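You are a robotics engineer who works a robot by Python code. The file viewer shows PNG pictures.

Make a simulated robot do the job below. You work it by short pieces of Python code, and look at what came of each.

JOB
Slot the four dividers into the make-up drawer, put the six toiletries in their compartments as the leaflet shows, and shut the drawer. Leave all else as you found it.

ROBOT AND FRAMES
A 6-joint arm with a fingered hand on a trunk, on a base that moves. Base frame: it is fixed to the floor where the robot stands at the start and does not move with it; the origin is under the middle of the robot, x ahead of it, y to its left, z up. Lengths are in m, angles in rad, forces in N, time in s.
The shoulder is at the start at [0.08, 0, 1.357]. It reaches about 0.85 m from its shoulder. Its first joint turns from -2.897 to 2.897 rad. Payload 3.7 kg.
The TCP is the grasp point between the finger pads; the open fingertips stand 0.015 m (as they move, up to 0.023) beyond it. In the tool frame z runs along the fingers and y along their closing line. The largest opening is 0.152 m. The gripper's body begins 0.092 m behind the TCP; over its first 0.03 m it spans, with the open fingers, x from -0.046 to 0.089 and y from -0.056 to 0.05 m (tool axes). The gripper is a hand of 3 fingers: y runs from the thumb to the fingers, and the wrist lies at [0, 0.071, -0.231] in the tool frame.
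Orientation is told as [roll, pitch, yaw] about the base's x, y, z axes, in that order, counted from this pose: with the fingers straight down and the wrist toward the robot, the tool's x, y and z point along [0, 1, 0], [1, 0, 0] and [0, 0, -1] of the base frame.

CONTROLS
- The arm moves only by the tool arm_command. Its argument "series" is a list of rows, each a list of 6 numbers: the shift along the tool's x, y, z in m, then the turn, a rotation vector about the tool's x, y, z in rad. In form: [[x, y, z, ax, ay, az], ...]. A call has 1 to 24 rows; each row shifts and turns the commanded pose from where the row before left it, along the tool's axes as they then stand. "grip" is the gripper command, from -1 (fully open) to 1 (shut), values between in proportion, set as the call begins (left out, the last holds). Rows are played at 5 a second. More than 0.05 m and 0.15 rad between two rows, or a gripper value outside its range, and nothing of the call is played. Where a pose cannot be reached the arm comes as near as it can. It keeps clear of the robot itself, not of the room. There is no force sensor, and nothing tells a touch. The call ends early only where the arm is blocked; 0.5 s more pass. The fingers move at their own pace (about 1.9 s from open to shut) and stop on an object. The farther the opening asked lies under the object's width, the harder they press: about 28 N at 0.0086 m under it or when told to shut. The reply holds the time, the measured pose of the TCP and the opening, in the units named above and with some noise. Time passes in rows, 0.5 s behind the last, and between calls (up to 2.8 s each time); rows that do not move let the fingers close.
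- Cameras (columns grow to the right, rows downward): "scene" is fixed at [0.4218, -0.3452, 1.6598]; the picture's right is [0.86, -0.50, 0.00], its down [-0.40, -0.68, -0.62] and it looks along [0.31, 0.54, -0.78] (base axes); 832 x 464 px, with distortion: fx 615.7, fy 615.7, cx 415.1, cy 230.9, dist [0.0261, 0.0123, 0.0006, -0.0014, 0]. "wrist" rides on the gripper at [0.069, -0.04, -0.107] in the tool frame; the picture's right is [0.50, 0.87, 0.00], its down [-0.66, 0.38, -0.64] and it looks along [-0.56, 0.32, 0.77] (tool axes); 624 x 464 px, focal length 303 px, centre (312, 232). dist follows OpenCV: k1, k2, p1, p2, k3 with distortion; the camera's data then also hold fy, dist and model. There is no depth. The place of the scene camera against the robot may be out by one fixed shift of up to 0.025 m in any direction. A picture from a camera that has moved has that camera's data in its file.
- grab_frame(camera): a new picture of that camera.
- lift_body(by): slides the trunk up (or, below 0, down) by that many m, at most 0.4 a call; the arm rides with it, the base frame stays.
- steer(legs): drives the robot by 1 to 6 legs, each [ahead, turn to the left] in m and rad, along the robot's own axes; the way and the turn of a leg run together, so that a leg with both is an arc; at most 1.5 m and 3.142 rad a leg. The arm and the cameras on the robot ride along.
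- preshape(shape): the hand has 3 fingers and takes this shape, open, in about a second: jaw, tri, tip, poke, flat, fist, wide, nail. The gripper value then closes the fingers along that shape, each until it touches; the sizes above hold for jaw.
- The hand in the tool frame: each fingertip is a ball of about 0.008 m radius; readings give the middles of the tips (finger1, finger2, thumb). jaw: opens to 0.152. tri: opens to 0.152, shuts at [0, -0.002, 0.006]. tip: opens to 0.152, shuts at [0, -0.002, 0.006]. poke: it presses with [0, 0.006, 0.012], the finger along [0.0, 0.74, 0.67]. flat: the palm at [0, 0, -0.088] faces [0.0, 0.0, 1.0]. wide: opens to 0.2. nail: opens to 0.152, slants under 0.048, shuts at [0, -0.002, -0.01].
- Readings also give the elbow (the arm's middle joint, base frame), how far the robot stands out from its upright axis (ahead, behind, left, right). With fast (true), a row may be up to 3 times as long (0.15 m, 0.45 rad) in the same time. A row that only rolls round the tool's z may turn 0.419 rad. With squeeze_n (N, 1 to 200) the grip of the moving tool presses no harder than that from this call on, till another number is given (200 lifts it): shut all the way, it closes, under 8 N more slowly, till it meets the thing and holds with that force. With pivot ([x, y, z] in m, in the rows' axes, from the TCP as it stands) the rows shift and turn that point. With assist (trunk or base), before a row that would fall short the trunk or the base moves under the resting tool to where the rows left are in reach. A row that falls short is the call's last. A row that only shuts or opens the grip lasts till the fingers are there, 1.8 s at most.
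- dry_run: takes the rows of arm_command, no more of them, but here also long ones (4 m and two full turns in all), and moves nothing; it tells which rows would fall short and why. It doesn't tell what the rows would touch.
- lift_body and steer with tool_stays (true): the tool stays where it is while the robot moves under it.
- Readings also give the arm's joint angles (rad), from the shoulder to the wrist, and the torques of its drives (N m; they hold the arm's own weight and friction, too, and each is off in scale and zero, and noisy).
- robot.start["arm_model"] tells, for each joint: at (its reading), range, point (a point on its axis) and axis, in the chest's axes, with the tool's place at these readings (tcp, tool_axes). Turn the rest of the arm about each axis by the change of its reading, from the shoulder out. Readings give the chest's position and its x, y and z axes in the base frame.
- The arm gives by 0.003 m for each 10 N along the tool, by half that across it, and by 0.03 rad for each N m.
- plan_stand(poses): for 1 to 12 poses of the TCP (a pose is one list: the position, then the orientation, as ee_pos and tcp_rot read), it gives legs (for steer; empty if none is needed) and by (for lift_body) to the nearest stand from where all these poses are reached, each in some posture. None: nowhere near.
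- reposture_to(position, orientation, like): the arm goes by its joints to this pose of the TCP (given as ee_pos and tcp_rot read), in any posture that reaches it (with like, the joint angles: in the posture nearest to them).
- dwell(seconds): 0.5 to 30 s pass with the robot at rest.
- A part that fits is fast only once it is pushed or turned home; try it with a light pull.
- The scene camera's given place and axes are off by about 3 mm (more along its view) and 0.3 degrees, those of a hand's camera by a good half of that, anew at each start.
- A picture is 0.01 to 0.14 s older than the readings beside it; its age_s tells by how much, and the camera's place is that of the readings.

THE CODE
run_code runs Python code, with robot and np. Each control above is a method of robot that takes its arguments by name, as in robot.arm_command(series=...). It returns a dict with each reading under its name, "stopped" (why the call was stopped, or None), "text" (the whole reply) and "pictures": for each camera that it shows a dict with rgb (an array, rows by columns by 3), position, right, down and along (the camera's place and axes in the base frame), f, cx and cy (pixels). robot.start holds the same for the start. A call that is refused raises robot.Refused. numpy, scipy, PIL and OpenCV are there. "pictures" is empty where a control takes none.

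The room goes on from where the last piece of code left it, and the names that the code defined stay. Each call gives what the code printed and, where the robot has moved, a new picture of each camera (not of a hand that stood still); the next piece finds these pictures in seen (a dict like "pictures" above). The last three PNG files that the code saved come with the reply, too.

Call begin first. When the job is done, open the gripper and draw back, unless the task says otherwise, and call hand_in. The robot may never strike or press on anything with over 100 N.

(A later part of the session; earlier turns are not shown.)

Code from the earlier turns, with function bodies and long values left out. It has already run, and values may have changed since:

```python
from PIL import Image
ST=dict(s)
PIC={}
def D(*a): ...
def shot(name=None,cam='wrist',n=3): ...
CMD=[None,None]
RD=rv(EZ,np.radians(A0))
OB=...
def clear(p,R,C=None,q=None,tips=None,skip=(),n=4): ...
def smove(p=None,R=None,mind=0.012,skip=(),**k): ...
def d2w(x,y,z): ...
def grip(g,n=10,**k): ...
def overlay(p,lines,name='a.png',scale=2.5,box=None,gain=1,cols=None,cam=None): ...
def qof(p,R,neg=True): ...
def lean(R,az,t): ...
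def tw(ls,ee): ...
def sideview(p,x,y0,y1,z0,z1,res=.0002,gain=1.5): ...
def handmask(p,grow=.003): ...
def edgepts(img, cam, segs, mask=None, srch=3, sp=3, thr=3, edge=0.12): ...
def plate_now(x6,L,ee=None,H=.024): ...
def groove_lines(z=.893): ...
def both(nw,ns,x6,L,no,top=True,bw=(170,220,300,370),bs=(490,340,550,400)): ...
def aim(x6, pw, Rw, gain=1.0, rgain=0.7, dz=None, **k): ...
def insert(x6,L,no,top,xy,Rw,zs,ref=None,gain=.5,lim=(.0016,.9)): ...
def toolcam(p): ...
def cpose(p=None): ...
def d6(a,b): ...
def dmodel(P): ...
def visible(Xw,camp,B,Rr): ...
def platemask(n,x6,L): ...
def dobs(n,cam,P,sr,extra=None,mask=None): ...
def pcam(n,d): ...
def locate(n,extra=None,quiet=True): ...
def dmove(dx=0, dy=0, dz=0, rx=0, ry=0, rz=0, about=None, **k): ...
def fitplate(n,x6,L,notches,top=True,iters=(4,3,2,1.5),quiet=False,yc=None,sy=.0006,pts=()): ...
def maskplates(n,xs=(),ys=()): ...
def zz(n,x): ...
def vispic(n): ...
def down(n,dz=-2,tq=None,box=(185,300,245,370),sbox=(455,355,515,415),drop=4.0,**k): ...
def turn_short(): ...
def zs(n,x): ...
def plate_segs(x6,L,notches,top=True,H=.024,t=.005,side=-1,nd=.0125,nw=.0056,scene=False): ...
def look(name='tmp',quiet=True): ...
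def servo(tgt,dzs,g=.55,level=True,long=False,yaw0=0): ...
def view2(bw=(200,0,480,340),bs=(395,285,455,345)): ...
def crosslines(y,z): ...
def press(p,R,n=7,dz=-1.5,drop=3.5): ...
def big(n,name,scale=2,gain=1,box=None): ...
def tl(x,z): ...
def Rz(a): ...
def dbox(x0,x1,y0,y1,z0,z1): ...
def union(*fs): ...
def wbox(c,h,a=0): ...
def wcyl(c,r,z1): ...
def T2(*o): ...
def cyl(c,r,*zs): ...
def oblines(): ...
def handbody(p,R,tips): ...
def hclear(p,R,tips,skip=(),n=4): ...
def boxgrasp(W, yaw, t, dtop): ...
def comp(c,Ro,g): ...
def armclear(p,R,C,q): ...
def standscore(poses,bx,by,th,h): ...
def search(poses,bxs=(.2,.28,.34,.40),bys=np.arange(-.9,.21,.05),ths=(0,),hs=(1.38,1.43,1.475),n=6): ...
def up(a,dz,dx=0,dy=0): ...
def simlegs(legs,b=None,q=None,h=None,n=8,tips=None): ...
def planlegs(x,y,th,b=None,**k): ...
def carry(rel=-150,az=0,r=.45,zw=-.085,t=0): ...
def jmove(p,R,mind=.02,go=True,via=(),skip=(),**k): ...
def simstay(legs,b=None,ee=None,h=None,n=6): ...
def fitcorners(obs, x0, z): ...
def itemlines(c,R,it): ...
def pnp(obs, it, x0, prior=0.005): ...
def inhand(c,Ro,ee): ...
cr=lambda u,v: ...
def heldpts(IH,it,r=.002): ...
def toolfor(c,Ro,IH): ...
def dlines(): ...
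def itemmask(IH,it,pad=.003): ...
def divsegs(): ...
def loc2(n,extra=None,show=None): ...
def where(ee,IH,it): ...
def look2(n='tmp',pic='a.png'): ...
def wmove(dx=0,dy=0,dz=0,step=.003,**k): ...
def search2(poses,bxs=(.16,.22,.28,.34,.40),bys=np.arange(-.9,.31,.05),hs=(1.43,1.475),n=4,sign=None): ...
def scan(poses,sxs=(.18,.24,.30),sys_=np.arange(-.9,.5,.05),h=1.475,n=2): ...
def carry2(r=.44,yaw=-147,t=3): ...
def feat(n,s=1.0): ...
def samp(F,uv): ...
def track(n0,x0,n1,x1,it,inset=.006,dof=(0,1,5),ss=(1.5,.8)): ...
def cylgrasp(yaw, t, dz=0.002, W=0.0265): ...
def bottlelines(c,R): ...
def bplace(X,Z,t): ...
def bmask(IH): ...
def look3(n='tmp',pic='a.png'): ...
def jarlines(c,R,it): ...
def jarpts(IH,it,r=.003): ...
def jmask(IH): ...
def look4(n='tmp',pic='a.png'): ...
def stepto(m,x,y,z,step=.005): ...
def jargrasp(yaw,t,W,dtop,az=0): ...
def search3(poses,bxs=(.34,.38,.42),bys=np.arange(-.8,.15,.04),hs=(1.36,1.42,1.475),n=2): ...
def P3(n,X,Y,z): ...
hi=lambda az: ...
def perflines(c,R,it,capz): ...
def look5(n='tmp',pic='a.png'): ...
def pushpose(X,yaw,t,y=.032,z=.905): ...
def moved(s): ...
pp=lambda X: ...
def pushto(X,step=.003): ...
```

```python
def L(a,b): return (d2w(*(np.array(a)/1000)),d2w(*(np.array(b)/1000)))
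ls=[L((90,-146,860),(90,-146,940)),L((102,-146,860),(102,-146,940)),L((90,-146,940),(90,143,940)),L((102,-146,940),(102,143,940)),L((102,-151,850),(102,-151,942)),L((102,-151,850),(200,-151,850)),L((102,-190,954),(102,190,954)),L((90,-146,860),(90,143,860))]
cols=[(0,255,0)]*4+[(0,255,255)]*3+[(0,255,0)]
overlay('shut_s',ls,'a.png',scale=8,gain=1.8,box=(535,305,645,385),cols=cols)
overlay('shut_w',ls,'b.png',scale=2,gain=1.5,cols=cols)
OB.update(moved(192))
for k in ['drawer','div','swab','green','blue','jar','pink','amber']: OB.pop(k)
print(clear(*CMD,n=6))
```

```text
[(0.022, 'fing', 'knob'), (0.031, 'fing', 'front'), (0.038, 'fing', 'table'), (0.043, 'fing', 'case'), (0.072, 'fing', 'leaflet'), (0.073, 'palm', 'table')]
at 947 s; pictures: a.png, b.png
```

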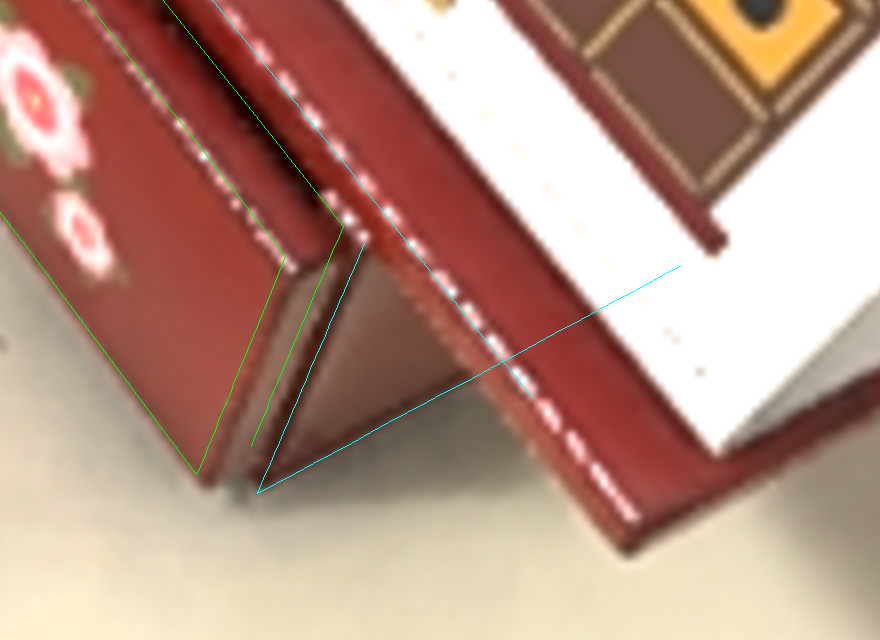

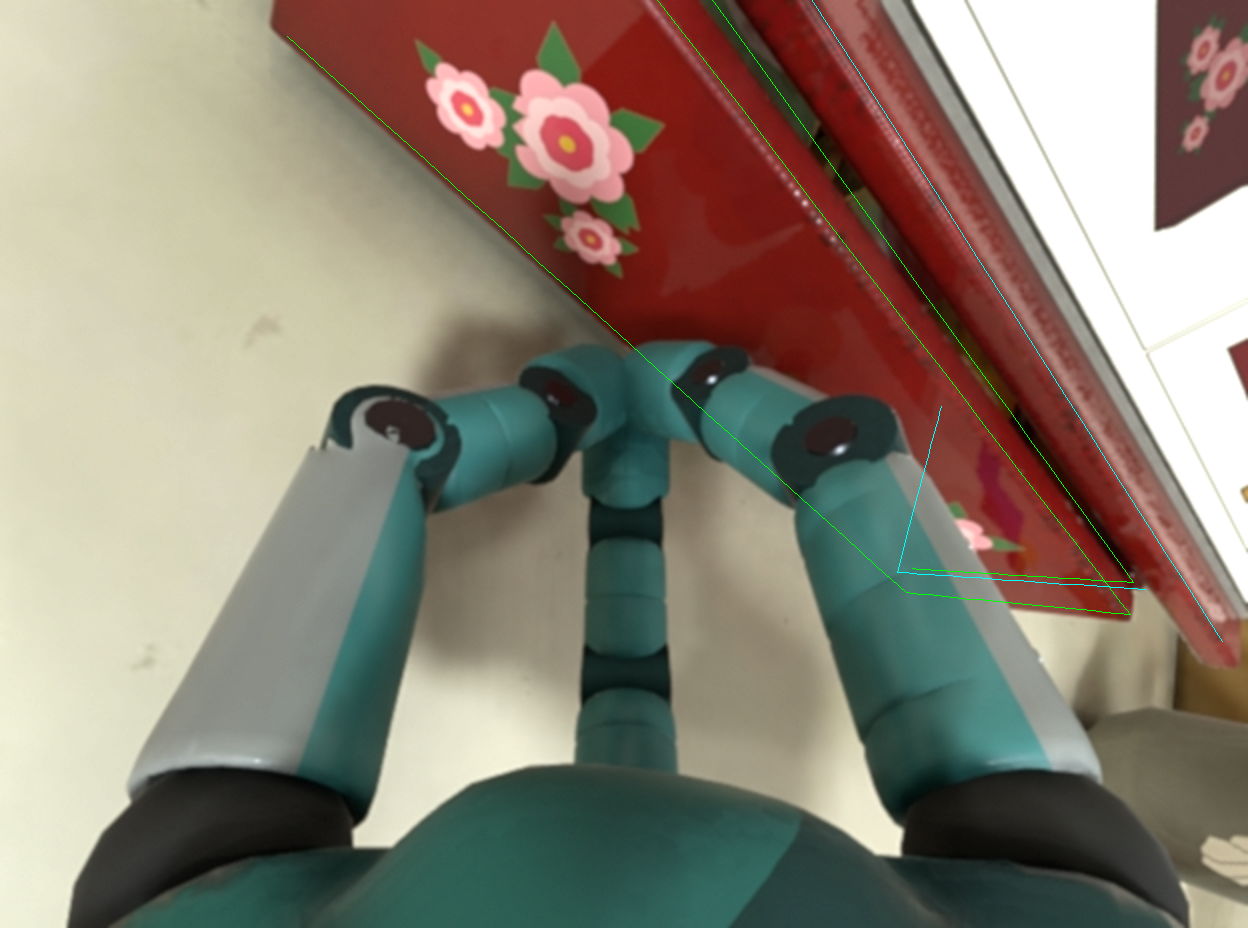

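```python
camp=np.array([0.069,-0.04,-0.107]);cal=np.array([-0.56,0.32,0.77]);cri=np.array([.5,.87,0]);cdo=np.array([-.66,.38,-.64])
res=[]
for side in (1,-1):
    tg=d2w(.102,side*.146,.91)
    for yaw in range(0,360,15):
        for t in (0,20,35,50):
            for az in ((0,) if t==0 else (-40,0,40)):
                R=lean(RD@D(0,0,yaw),az,t)
                for cx in (.095,.08,.06):
                    for cy,cz in ((.22,1.0),(.26,1.02),(.2,1.04),(.16,1.06)):
                        c=d2w(cx,side*cy,cz);p=c-R@camp
                        v=R.T@(tg-c);zc=v@cal
                        if zc<.03: continue
                        u=312+303*(v@cri)/zc;w=232+303*(v@cdo)/zc
                        if not(60<u<564 and 30<w<190): continue
                        res.append((side,yaw,t,az,cx,cy,cz,round(u),round(w),p,R))
print(len(res))
import time;t0=time.time();good=[]
for x in res:
    if time.time()-t0>40: print('cut');break
    c=clear(x[-2],x[-1])
    if c[0][0]>.025: good.append((x,c[0]))
good.sort(key=lambda g:(-g[0][4],g[0][5]))
for g in good[:40]: print(g[0][:-2],g[0][-2].round(3),g[1])
```

```text
1203
(1, 225, 20, -40, 0.095, 0.16, 1.06, 293, 88) [0.779 0.192 0.934] (0.026, 'fing', 'case')
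(1, 225, 20, 40, 0.095, 0.16, 1.06, 452, 38) [0.778 0.244 0.945] (0.037, 'fing', 'case')
(1, 240, 20, -40, 0.095, 0.16, 1.06, 271, 80) [0.775 0.172 0.938] (0.029, 'fing', 'front')
(1, 240, 20, 40, 0.095, 0.16, 1.06, 427, 76) [0.775 0.224 0.939] (0.034, 'fing', 'front')
(1, 255, 20, -40, 0.095, 0.16, 1.06, 251, 65) [0.777 0.152 0.943] (0.027, 'fing', 'front')
(-1, 225, 20, 40, 0.095, 0.16, 1.06, 379, 57) [ 0.767 -0.076  0.945] (0.028, 'fing', 'front')
(-1, 240, 20, -40, 0.095, 0.16, 1.06, 205, 82) [ 0.765 -0.148  0.938] (0.031, 'fing', 'front')
(-1, 240, 20, 40, 0.095, 0.16, 1.06, 360, 74) [ 0.765 -0.096  0.939] (0.029, 'fore', 'handle')
(-1, 255, 20, -40, 0.095, 0.16, 1.06, 180, 47) [ 0.766 -0.168  0.943] (0.036, 'fing', 'case')
(1, 225, 20, 0, 0.095, 0.2, 1.04, 488, 59) [0.79  0.259 0.913] (0.033, 'fing', 'case')
(1, 240, 20, -40, 0.095, 0.2, 1.04, 374, 75) [0.777 0.212 0.918] (0.031, 'fing', 'front')
(1, 240, 20, 0, 0.095, 0.2, 1.04, 453, 104) [0.787 0.238 0.912] (0.026, 'fing', 'front')
(1, 240, 20, 40, 0.095, 0.2, 1.04, 559, 75) [0.777 0.264 0.919] (0.035, 'fing', 'case')
(-1, 210, 0, 0, 0.095, 0.2, 1.04, 178, 53) [ 0.745 -0.122  0.933] (0.031, 'fing', 'case')
(-1, 240, 20, -40, 0.095, 0.2, 1.04, 77, 82) [ 0.764 -0.187  0.918] (0.032, 'fore', 'handle')
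(1, 210, 20, -40, 0.08, 0.16, 1.06, 298, 58) [0.773 0.212 0.932] (0.028, 'fing', 'case')
(1, 210, 20, 0, 0.08, 0.16, 1.06, 382, 38) [0.782 0.238 0.936] (0.028, 'fing', 'case')
(1, 225, 20, -40, 0.08, 0.16, 1.06, 282, 52) [0.764 0.193 0.934] (0.04, 'fing', 'case')
(1, 225, 20, 0, 0.08, 0.16, 1.06, 366, 57) [0.774 0.219 0.933] (0.038, 'fing', 'case')
(1, 225, 35, 40, 0.08, 0.16, 1.06, 532, 59) [0.786 0.264 0.947] (0.037, 'fing', 'case')
(1, 240, 20, -40, 0.08, 0.16, 1.06, 268, 40) [0.76  0.173 0.938] (0.044, 'fing', 'front')
(1, 240, 20, 0, 0.08, 0.16, 1.06, 348, 70) [0.771 0.199 0.932] (0.036, 'fing', 'front')
(1, 240, 20, 40, 0.08, 0.16, 1.06, 434, 33) [0.76  0.225 0.939] (0.047, 'fing', 'front')
(1, 240, 35, 40, 0.08, 0.16, 1.06, 488, 115) [0.785 0.245 0.938] (0.031, 'fing', 'front')
(1, 255, 20, 0, 0.08, 0.16, 1.06, 328, 77) [0.773 0.178 0.933] (0.03, 'fing', 'front')
(1, 255, 20, 40, 0.08, 0.16, 1.06, 413, 67) [0.763 0.204 0.935] (0.037, 'fing', 'front')
(-1, 225, 20, -40, 0.08, 0.16, 1.06, 220, 71) [ 0.754 -0.127  0.934] (0.035, 'fing', 'front')
(-1, 225, 20, 0, 0.08, 0.16, 1.06, 303, 75) [ 0.763 -0.101  0.933] (0.029, 'fing', 'front')
(-1, 240, 20, -40, 0.08, 0.16, 1.06, 198, 41) [ 0.75  -0.147  0.938] (0.044, 'fing', 'front')
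(-1, 240, 20, 0, 0.08, 0.16, 1.06, 284, 70) [ 0.76  -0.121  0.932] (0.032, 'fore', 'handle')
(-1, 240, 20, 40, 0.08, 0.16, 1.06, 363, 34) [ 0.75  -0.095  0.939] (0.026, 'fore', 'handle')
(-1, 240, 35, -40, 0.08, 0.16, 1.06, 152, 124) [ 0.775 -0.168  0.936] (0.027, 'fing', 'front')
(-1, 255, 20, 0, 0.08, 0.16, 1.06, 266, 59) [ 0.762 -0.142  0.933] (0.029, 'fore', 'flask')
(-1, 255, 35, -40, 0.08, 0.16, 1.06, 109, 74) [ 0.775 -0.187  0.945] (0.031, 'fing', 'case')
(1, 240, 20, -40, 0.08, 0.2, 1.04, 376, 32) [0.762 0.213 0.918] (0.045, 'fing', 'front')
(1, 240, 20, 0, 0.08, 0.2, 1.04, 460, 61) [0.772 0.239 0.912] (0.039, 'fing', 'front')
(1, 255, 20, -40, 0.08, 0.2, 1.04, 362, 49) [0.763 0.193 0.923] (0.037, 'fing', 'front')
(1, 255, 20, 0, 0.08, 0.2, 1.04, 429, 99) [0.774 0.218 0.913] (0.026, 'fing', 'front')
(1, 255, 20, 40, 0.08, 0.2, 1.04, 528, 93) [0.764 0.244 0.915] (0.033, 'fing', 'front')
(1, 270, 20, -40, 0.08, 0.2, 1.04, 346, 61) [0.77  0.174 0.929] (0.029, 'fing', 'front')
at 947 s; pictures: none, as the robot has not moved
```

```python
g=[g for g in good if g[0][:7]==(1,240,20,-40,0.095,0.2,1.04)][0]
pv,Rv=g[0][-2],g[0][-1]
smove(CMD[0]+[-.035,0,.02],CMD[1],mind=.015)
jmove(pv+[-.04,0,.01],Rv,mind=.02)
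smove(pv,Rv,mind=.02)
shot('joint','wrist',5)
big('joint','a.png',scale=5,gain=1.6,box=(270,0,470,170))
```

```text
clear [(0.022, 'fing', 'knob'), (0.031, 'fing', 'front')]
err mm [2.2 0.7 0.3] deg [0.15 0.05 0.02] t 948.1 ee [0.7352, 0.0783, 0.9234] rpy deg [ 54.03 -12.09 -83.14] w 0.0002 q [-0.391, 0.148, 0.0, 1.635, 0.518, -0.958, 1.196] chest [0.1425, -0.0845, 1.3827] base [0.1432, -0.0875, -0.078]
q [-0.69  0.7   0.    1.02 -0.01 -1.    2.62] clear [(0.036, 'fing', 'table'), (0.046, 'fing', 'knob'), (0.053, 'fing', 'front')] max tilt 52
err mm [-0.8  0.1  1.3] deg [-0.27  0.09  0.06] t 951.8 ee [0.736, 0.2124, 0.9293] rpy deg [  19.88   -3.04 -122.33] w 0.0002 q [-0.696, 0.702, 0.0, 1.018, -0.014, -1.002, 2.62] chest [0.1419, -0.0848, 1.3827] base [0.1431, -0.0875, -0.078]
clear [(0.031, 'fing', 'front'), (0.035, 'fing', 'case')]
err mm [0.4 0.  1.6] deg [-0.33 -0.01  0.07] t 952.9 ee [0.7772, 0.2123, 0.9196] rpy deg [  20.     -3.04 -122.33] w 0.0002 q [-0.651, 0.883, 0.0, 0.618, 0.024, -0.782, 2.56] chest [0.1416, -0.0853, 1.3834] base [0.1431, -0.0874, -0.078]
at 953 s; pictures: scene, wrist, a.png
```

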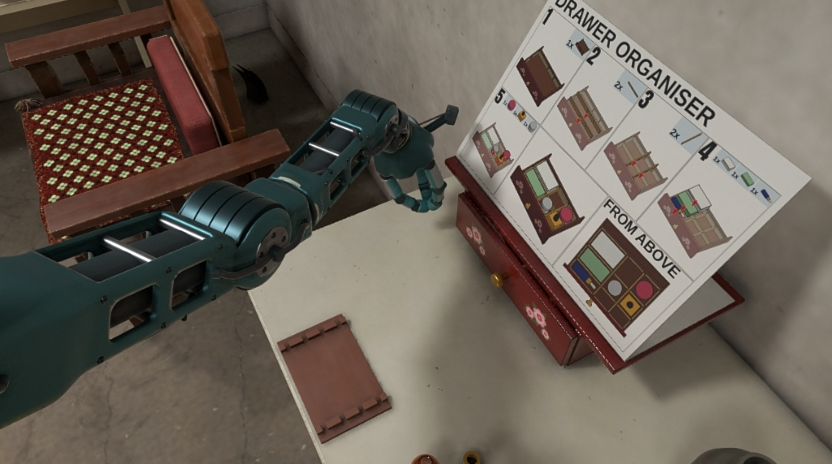

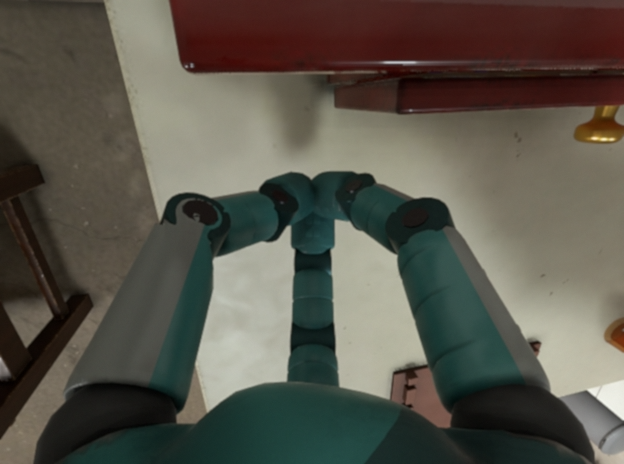

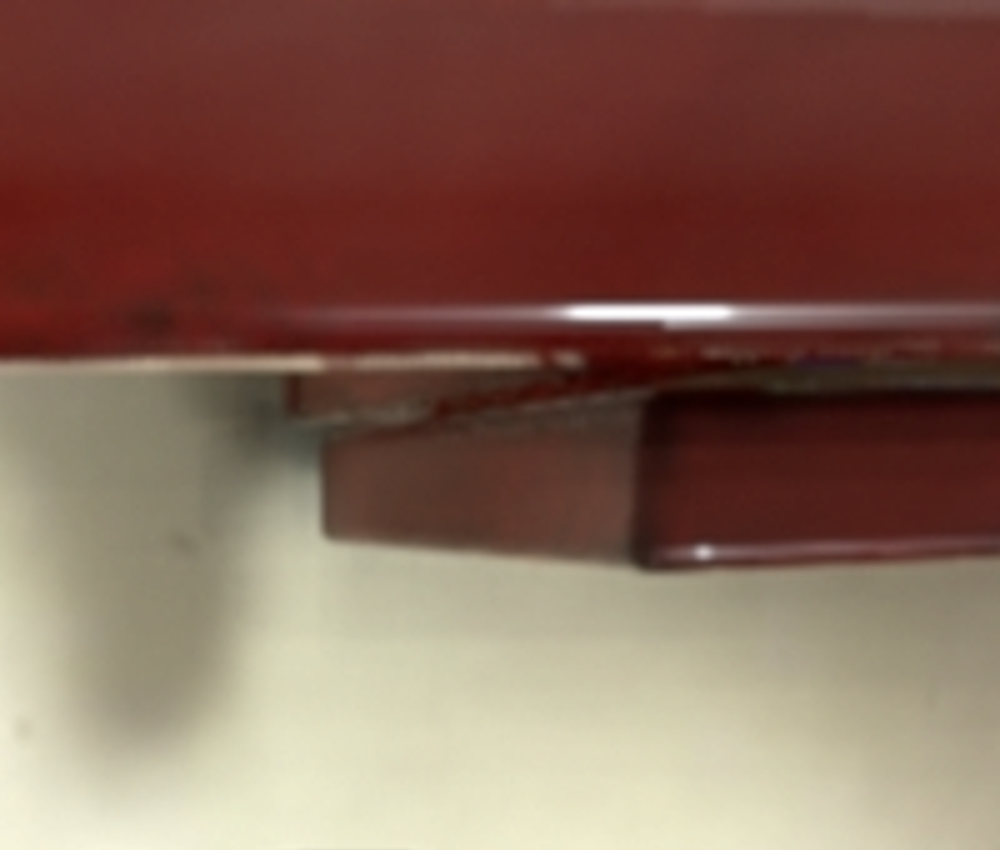

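```python
smove(CMD[0]+[-.08,0,.06],CMD[1],mind=.02)
jmove(np.array([.56,.16,1.10]),CMD[1],mind=.03)
grip(-1,10)
r=robot.dwell(seconds=3)
shot('end_s','scene',5);shot('end_w','wrist',3)
a=PIC['s0']['rgb'];b=PIC['end_s']['rgb']
Image.fromarray(np.vstack([a,b])).resize((1248,1392),Image.BICUBIC).save('a.png')
overlay('end_s',ls,'b.png',scale=8,gain=1.8,box=(535,305,645,385),cols=cols)
print(r['text'][:700])
```

```text
clear [(0.031, 'fing', 'front'), (0.035, 'fing', 'case')]
err mm [-0.1  3.2 -1.7] deg [-0.33 -0.01  0.07] t 954.5 ee [0.6967, 0.2155, 0.9763] rpy deg [  20.     -3.04 -122.33] w 0.0002 q [-0.749, 0.616, 0.0, 1.365, -0.049, -1.264, 2.665] chest [0.1419, -0.085, 1.3834] base [0.1431, -0.0875, -0.078]
q [-0.87  0.5   0.    2.18 -0.13 -1.97  2.69] clear [(0.129, 'fing', 'table'), (0.134, 'fing', 'front'), (0.138, 'fing', 'case')] max tilt 21
err mm [-0.5 -0.5 -0.2] deg [-0.16  0.16 -0.  ] t 957.0 ee [0.5595, 0.1595, 1.0998] rpy deg [  19.77   -2.98 -122.38] w 0.0002 q [-0.869, 0.503, 0.0, 2.189, -0.136, -1.977, 2.693] chest [0.1427, -0.0849, 1.3833] base [0.1432, -0.0875, -0.078]
w 0.1519 [[0.0726, 0.0425, 0.0064], [-0.0727, 0.0428, 0.0058], [-0.0004, -0.0838, 0.0059]]
time_s: 963.0
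ee_pos: [0.5594, 0.1594, 1.0999]
tcp_rot: [0.345, -0.052, -2.136]
gripper_width: 0.1519
shape: jaw
fingertips: [[0.0726, 0.0425, 0.0064], [-0.0727, 0.0428, 0.0058], [-0.0004, -0.0838, 0.0059]]
joint angles: [-0.869, 0.503, 0.0, 2.187, -0.136, -1.977, 2.693]
joint torques: [1.07, 12.42, -1.09, 3.14, -0.04, 0.95, 0.01]
elbow: [0.3621, 0.048, 1.1022]
trunk travel left (down, up): [-0.741, 0.099]
robot x, y, heading: [0.1431, -0.0875, -0.078]
stands out: [0.469, 0.268, 0.365, 0.304]
chest position: [0.1423, -0.0851, 1.3833]
chest axes: [[0.9969, -0.0786, 0.0], [0.0786, 0.9969, -0.0001], [0.0, 0.0001, 1.0]]
at 963 s; pictures: scene, wrist, a.png, b.png
```

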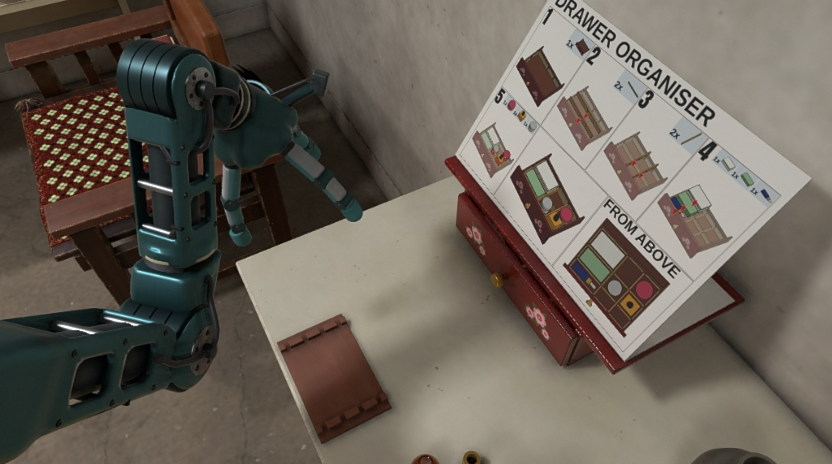

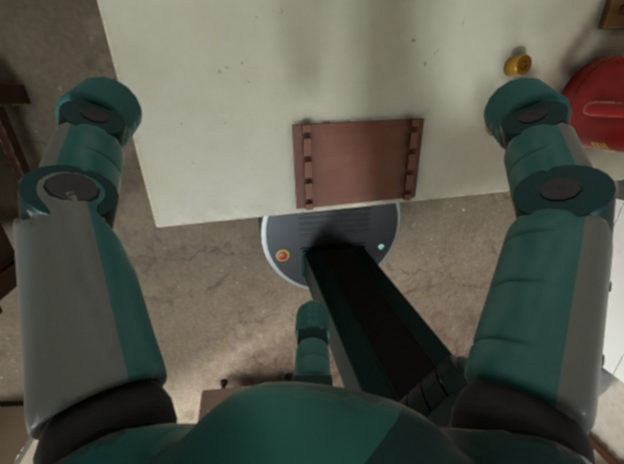

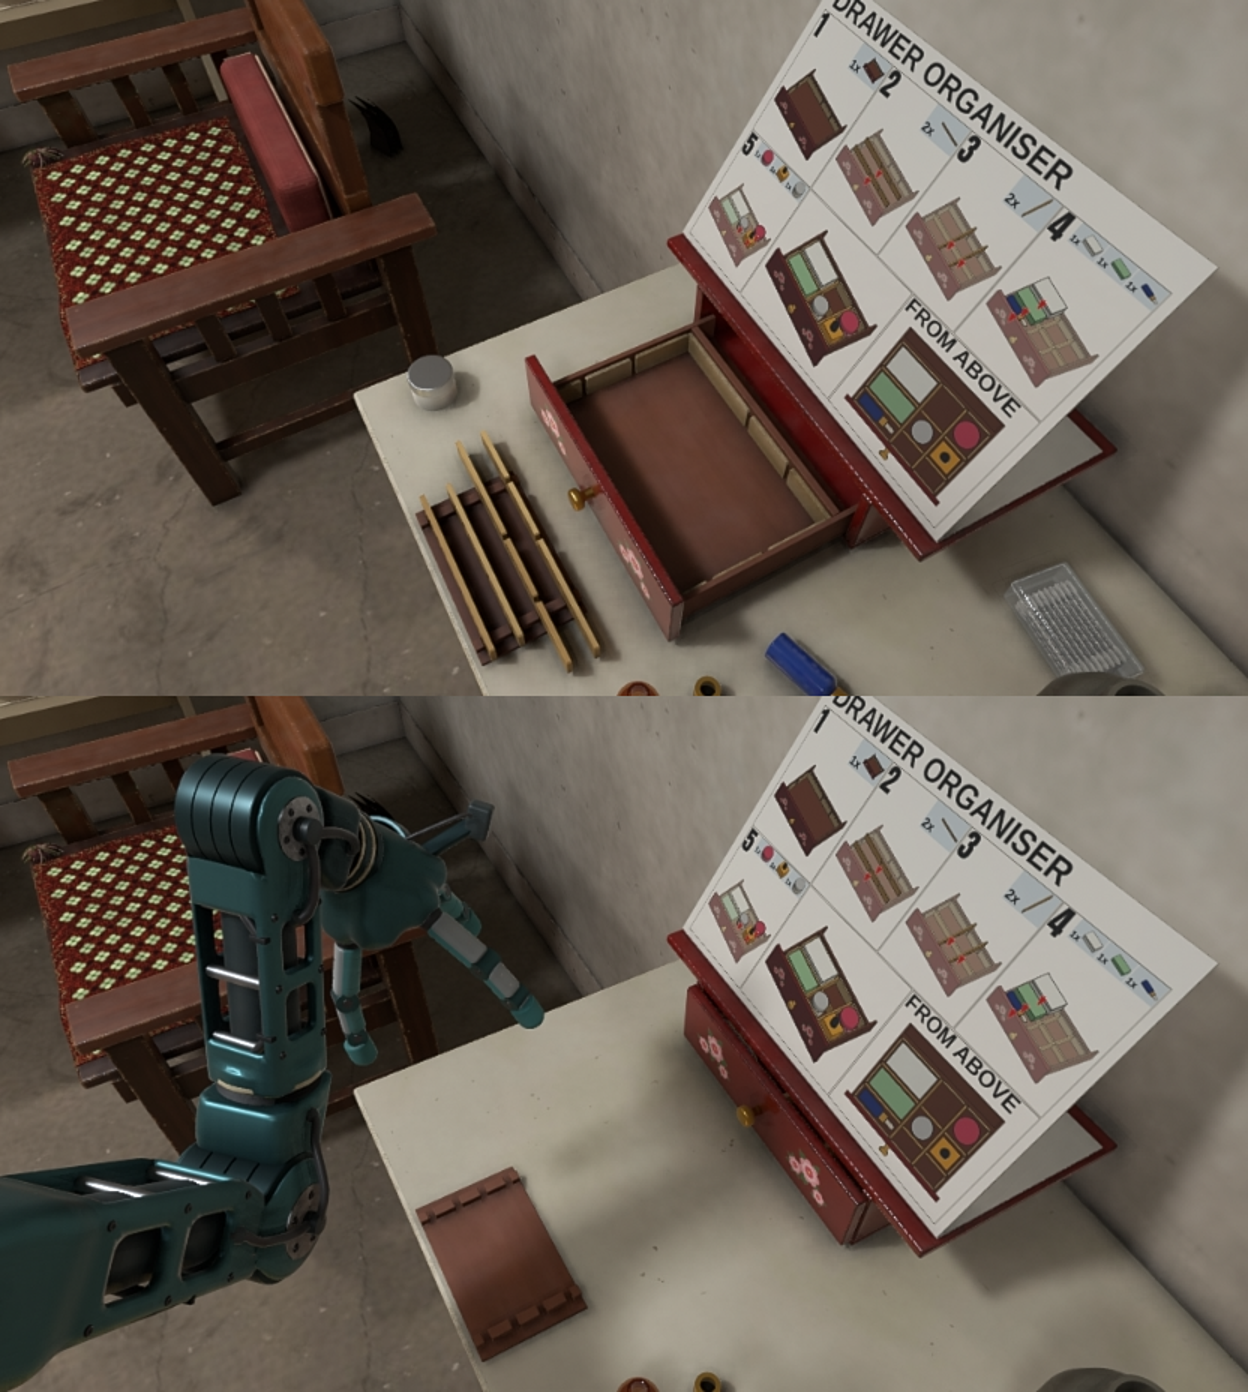

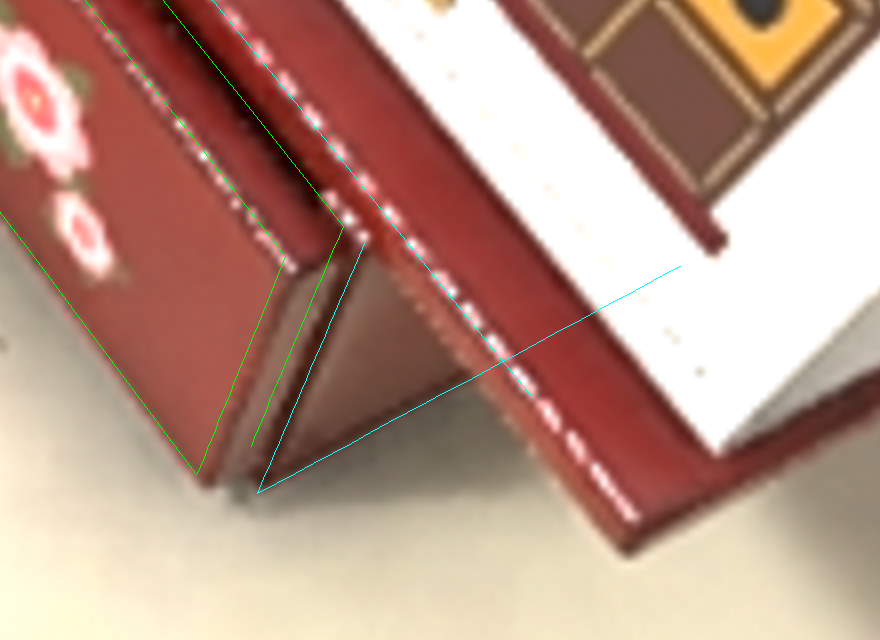

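```python
def cr(n,box,s=5,g=1.6): 
    im=Image.fromarray(np.clip(PIC[n]['rgb']*g,0,255).astype(np.uint8)).crop(box);return np.array(im.resize((im.width*s,im.height*s),Image.BICUBIC))
box=(660,420,832,464)
Image.fromarray(np.vstack([cr(n,box,7) for n in ('s0','fins','end_s')])).save('a.png')
box=(390,430,510,464)
Image.fromarray(np.vstack([cr(n,box,8) for n in ('s0','fins','end_s')])).save('b.png')
print([k for k in PIC if PIC[k]['rgb'].shape[1]==832]); print([k for k in PIC if PIC[k]['rgb'].shape[1]!=832])
```

```text
['s0', 'hs0', 'hs6', 'hs7', 'hs8', 'hs10', 'hs', 'is', 'tmps', 'fins', 'shut_s', 'end_s']
['w1', 'v1', 'v2', 'v3', 'd1', 'r1', 'r2', 'd2', 'd3', 'l1', 'l2', 'e0', 'e1', 'e2', 'e3', 'f1', 'f2', 'u1', 'g0', 'g1', 'g3', 'h0', 'h1', 'h2', 'h3', 'h4', 'h5', 'h6', 'h7', 'tmp', 'h8', 'h9', 'h10', 'h11', 'i1', 'j0', 'j1', 'j2', 'j3', 'j4', 'k0', 'k1', 'k2', 'k3', 'k4', 'k5', 'm0', 'm1', 'm2', 'm3', 'm4', 'n0', 'n1', 'p0', 'p1', 'p2', 'q0', 'c4', 'c5', 'ut1', 'b0', 'b1', 'b2', 'b3', 'b4', 'b5', 'b6', 'b7', 'b8', 't0', 't1', 'g5', 'g6', 'g7', 'g8', 'g9', 'g10', 'g11', 'k6', 'k7', 'k8', 'k9', 'k10', 'j5', 'j6', 'j7', 'j8', 'j9', 'l5', 'p3', 'p4', 'p5', 'p6', 'p7', 'p8', 'p9', 'a1', 'a2', 'a3', 'a4', 'a5', 'a6', 'a7', 'a8', 'a9', 'a10', 'a11', 'a12', 'fin1', 'shut_w', 'joint', 'end_w']
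at 963 s; pictures: a.png, b.png
```

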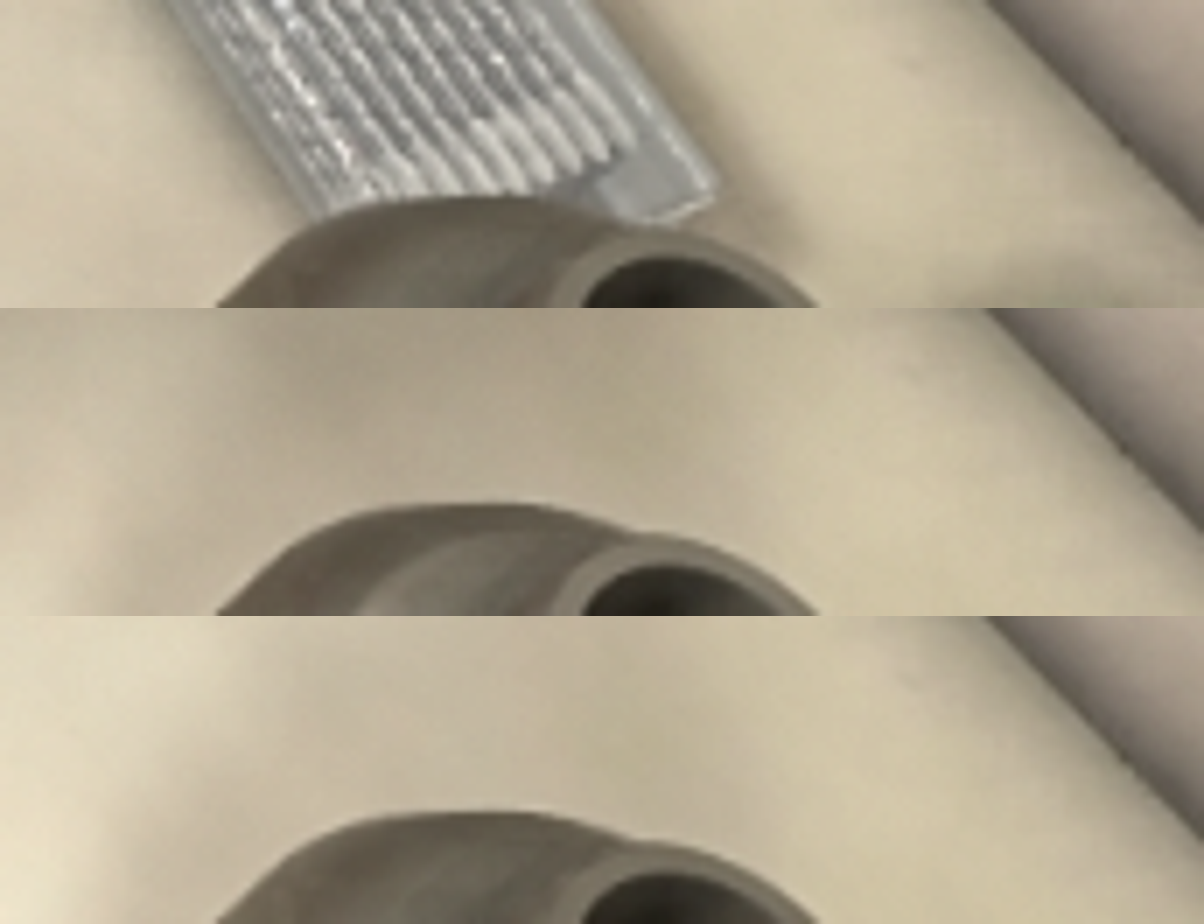

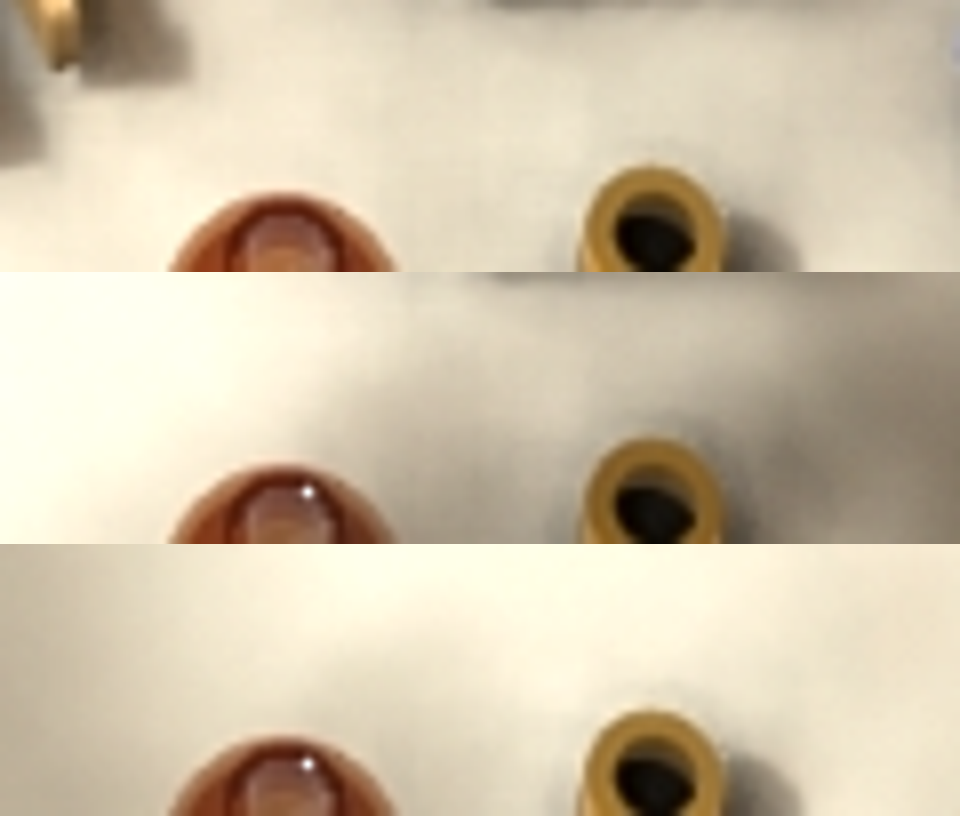

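Request:
hand_in()

```text
Handed in.
```

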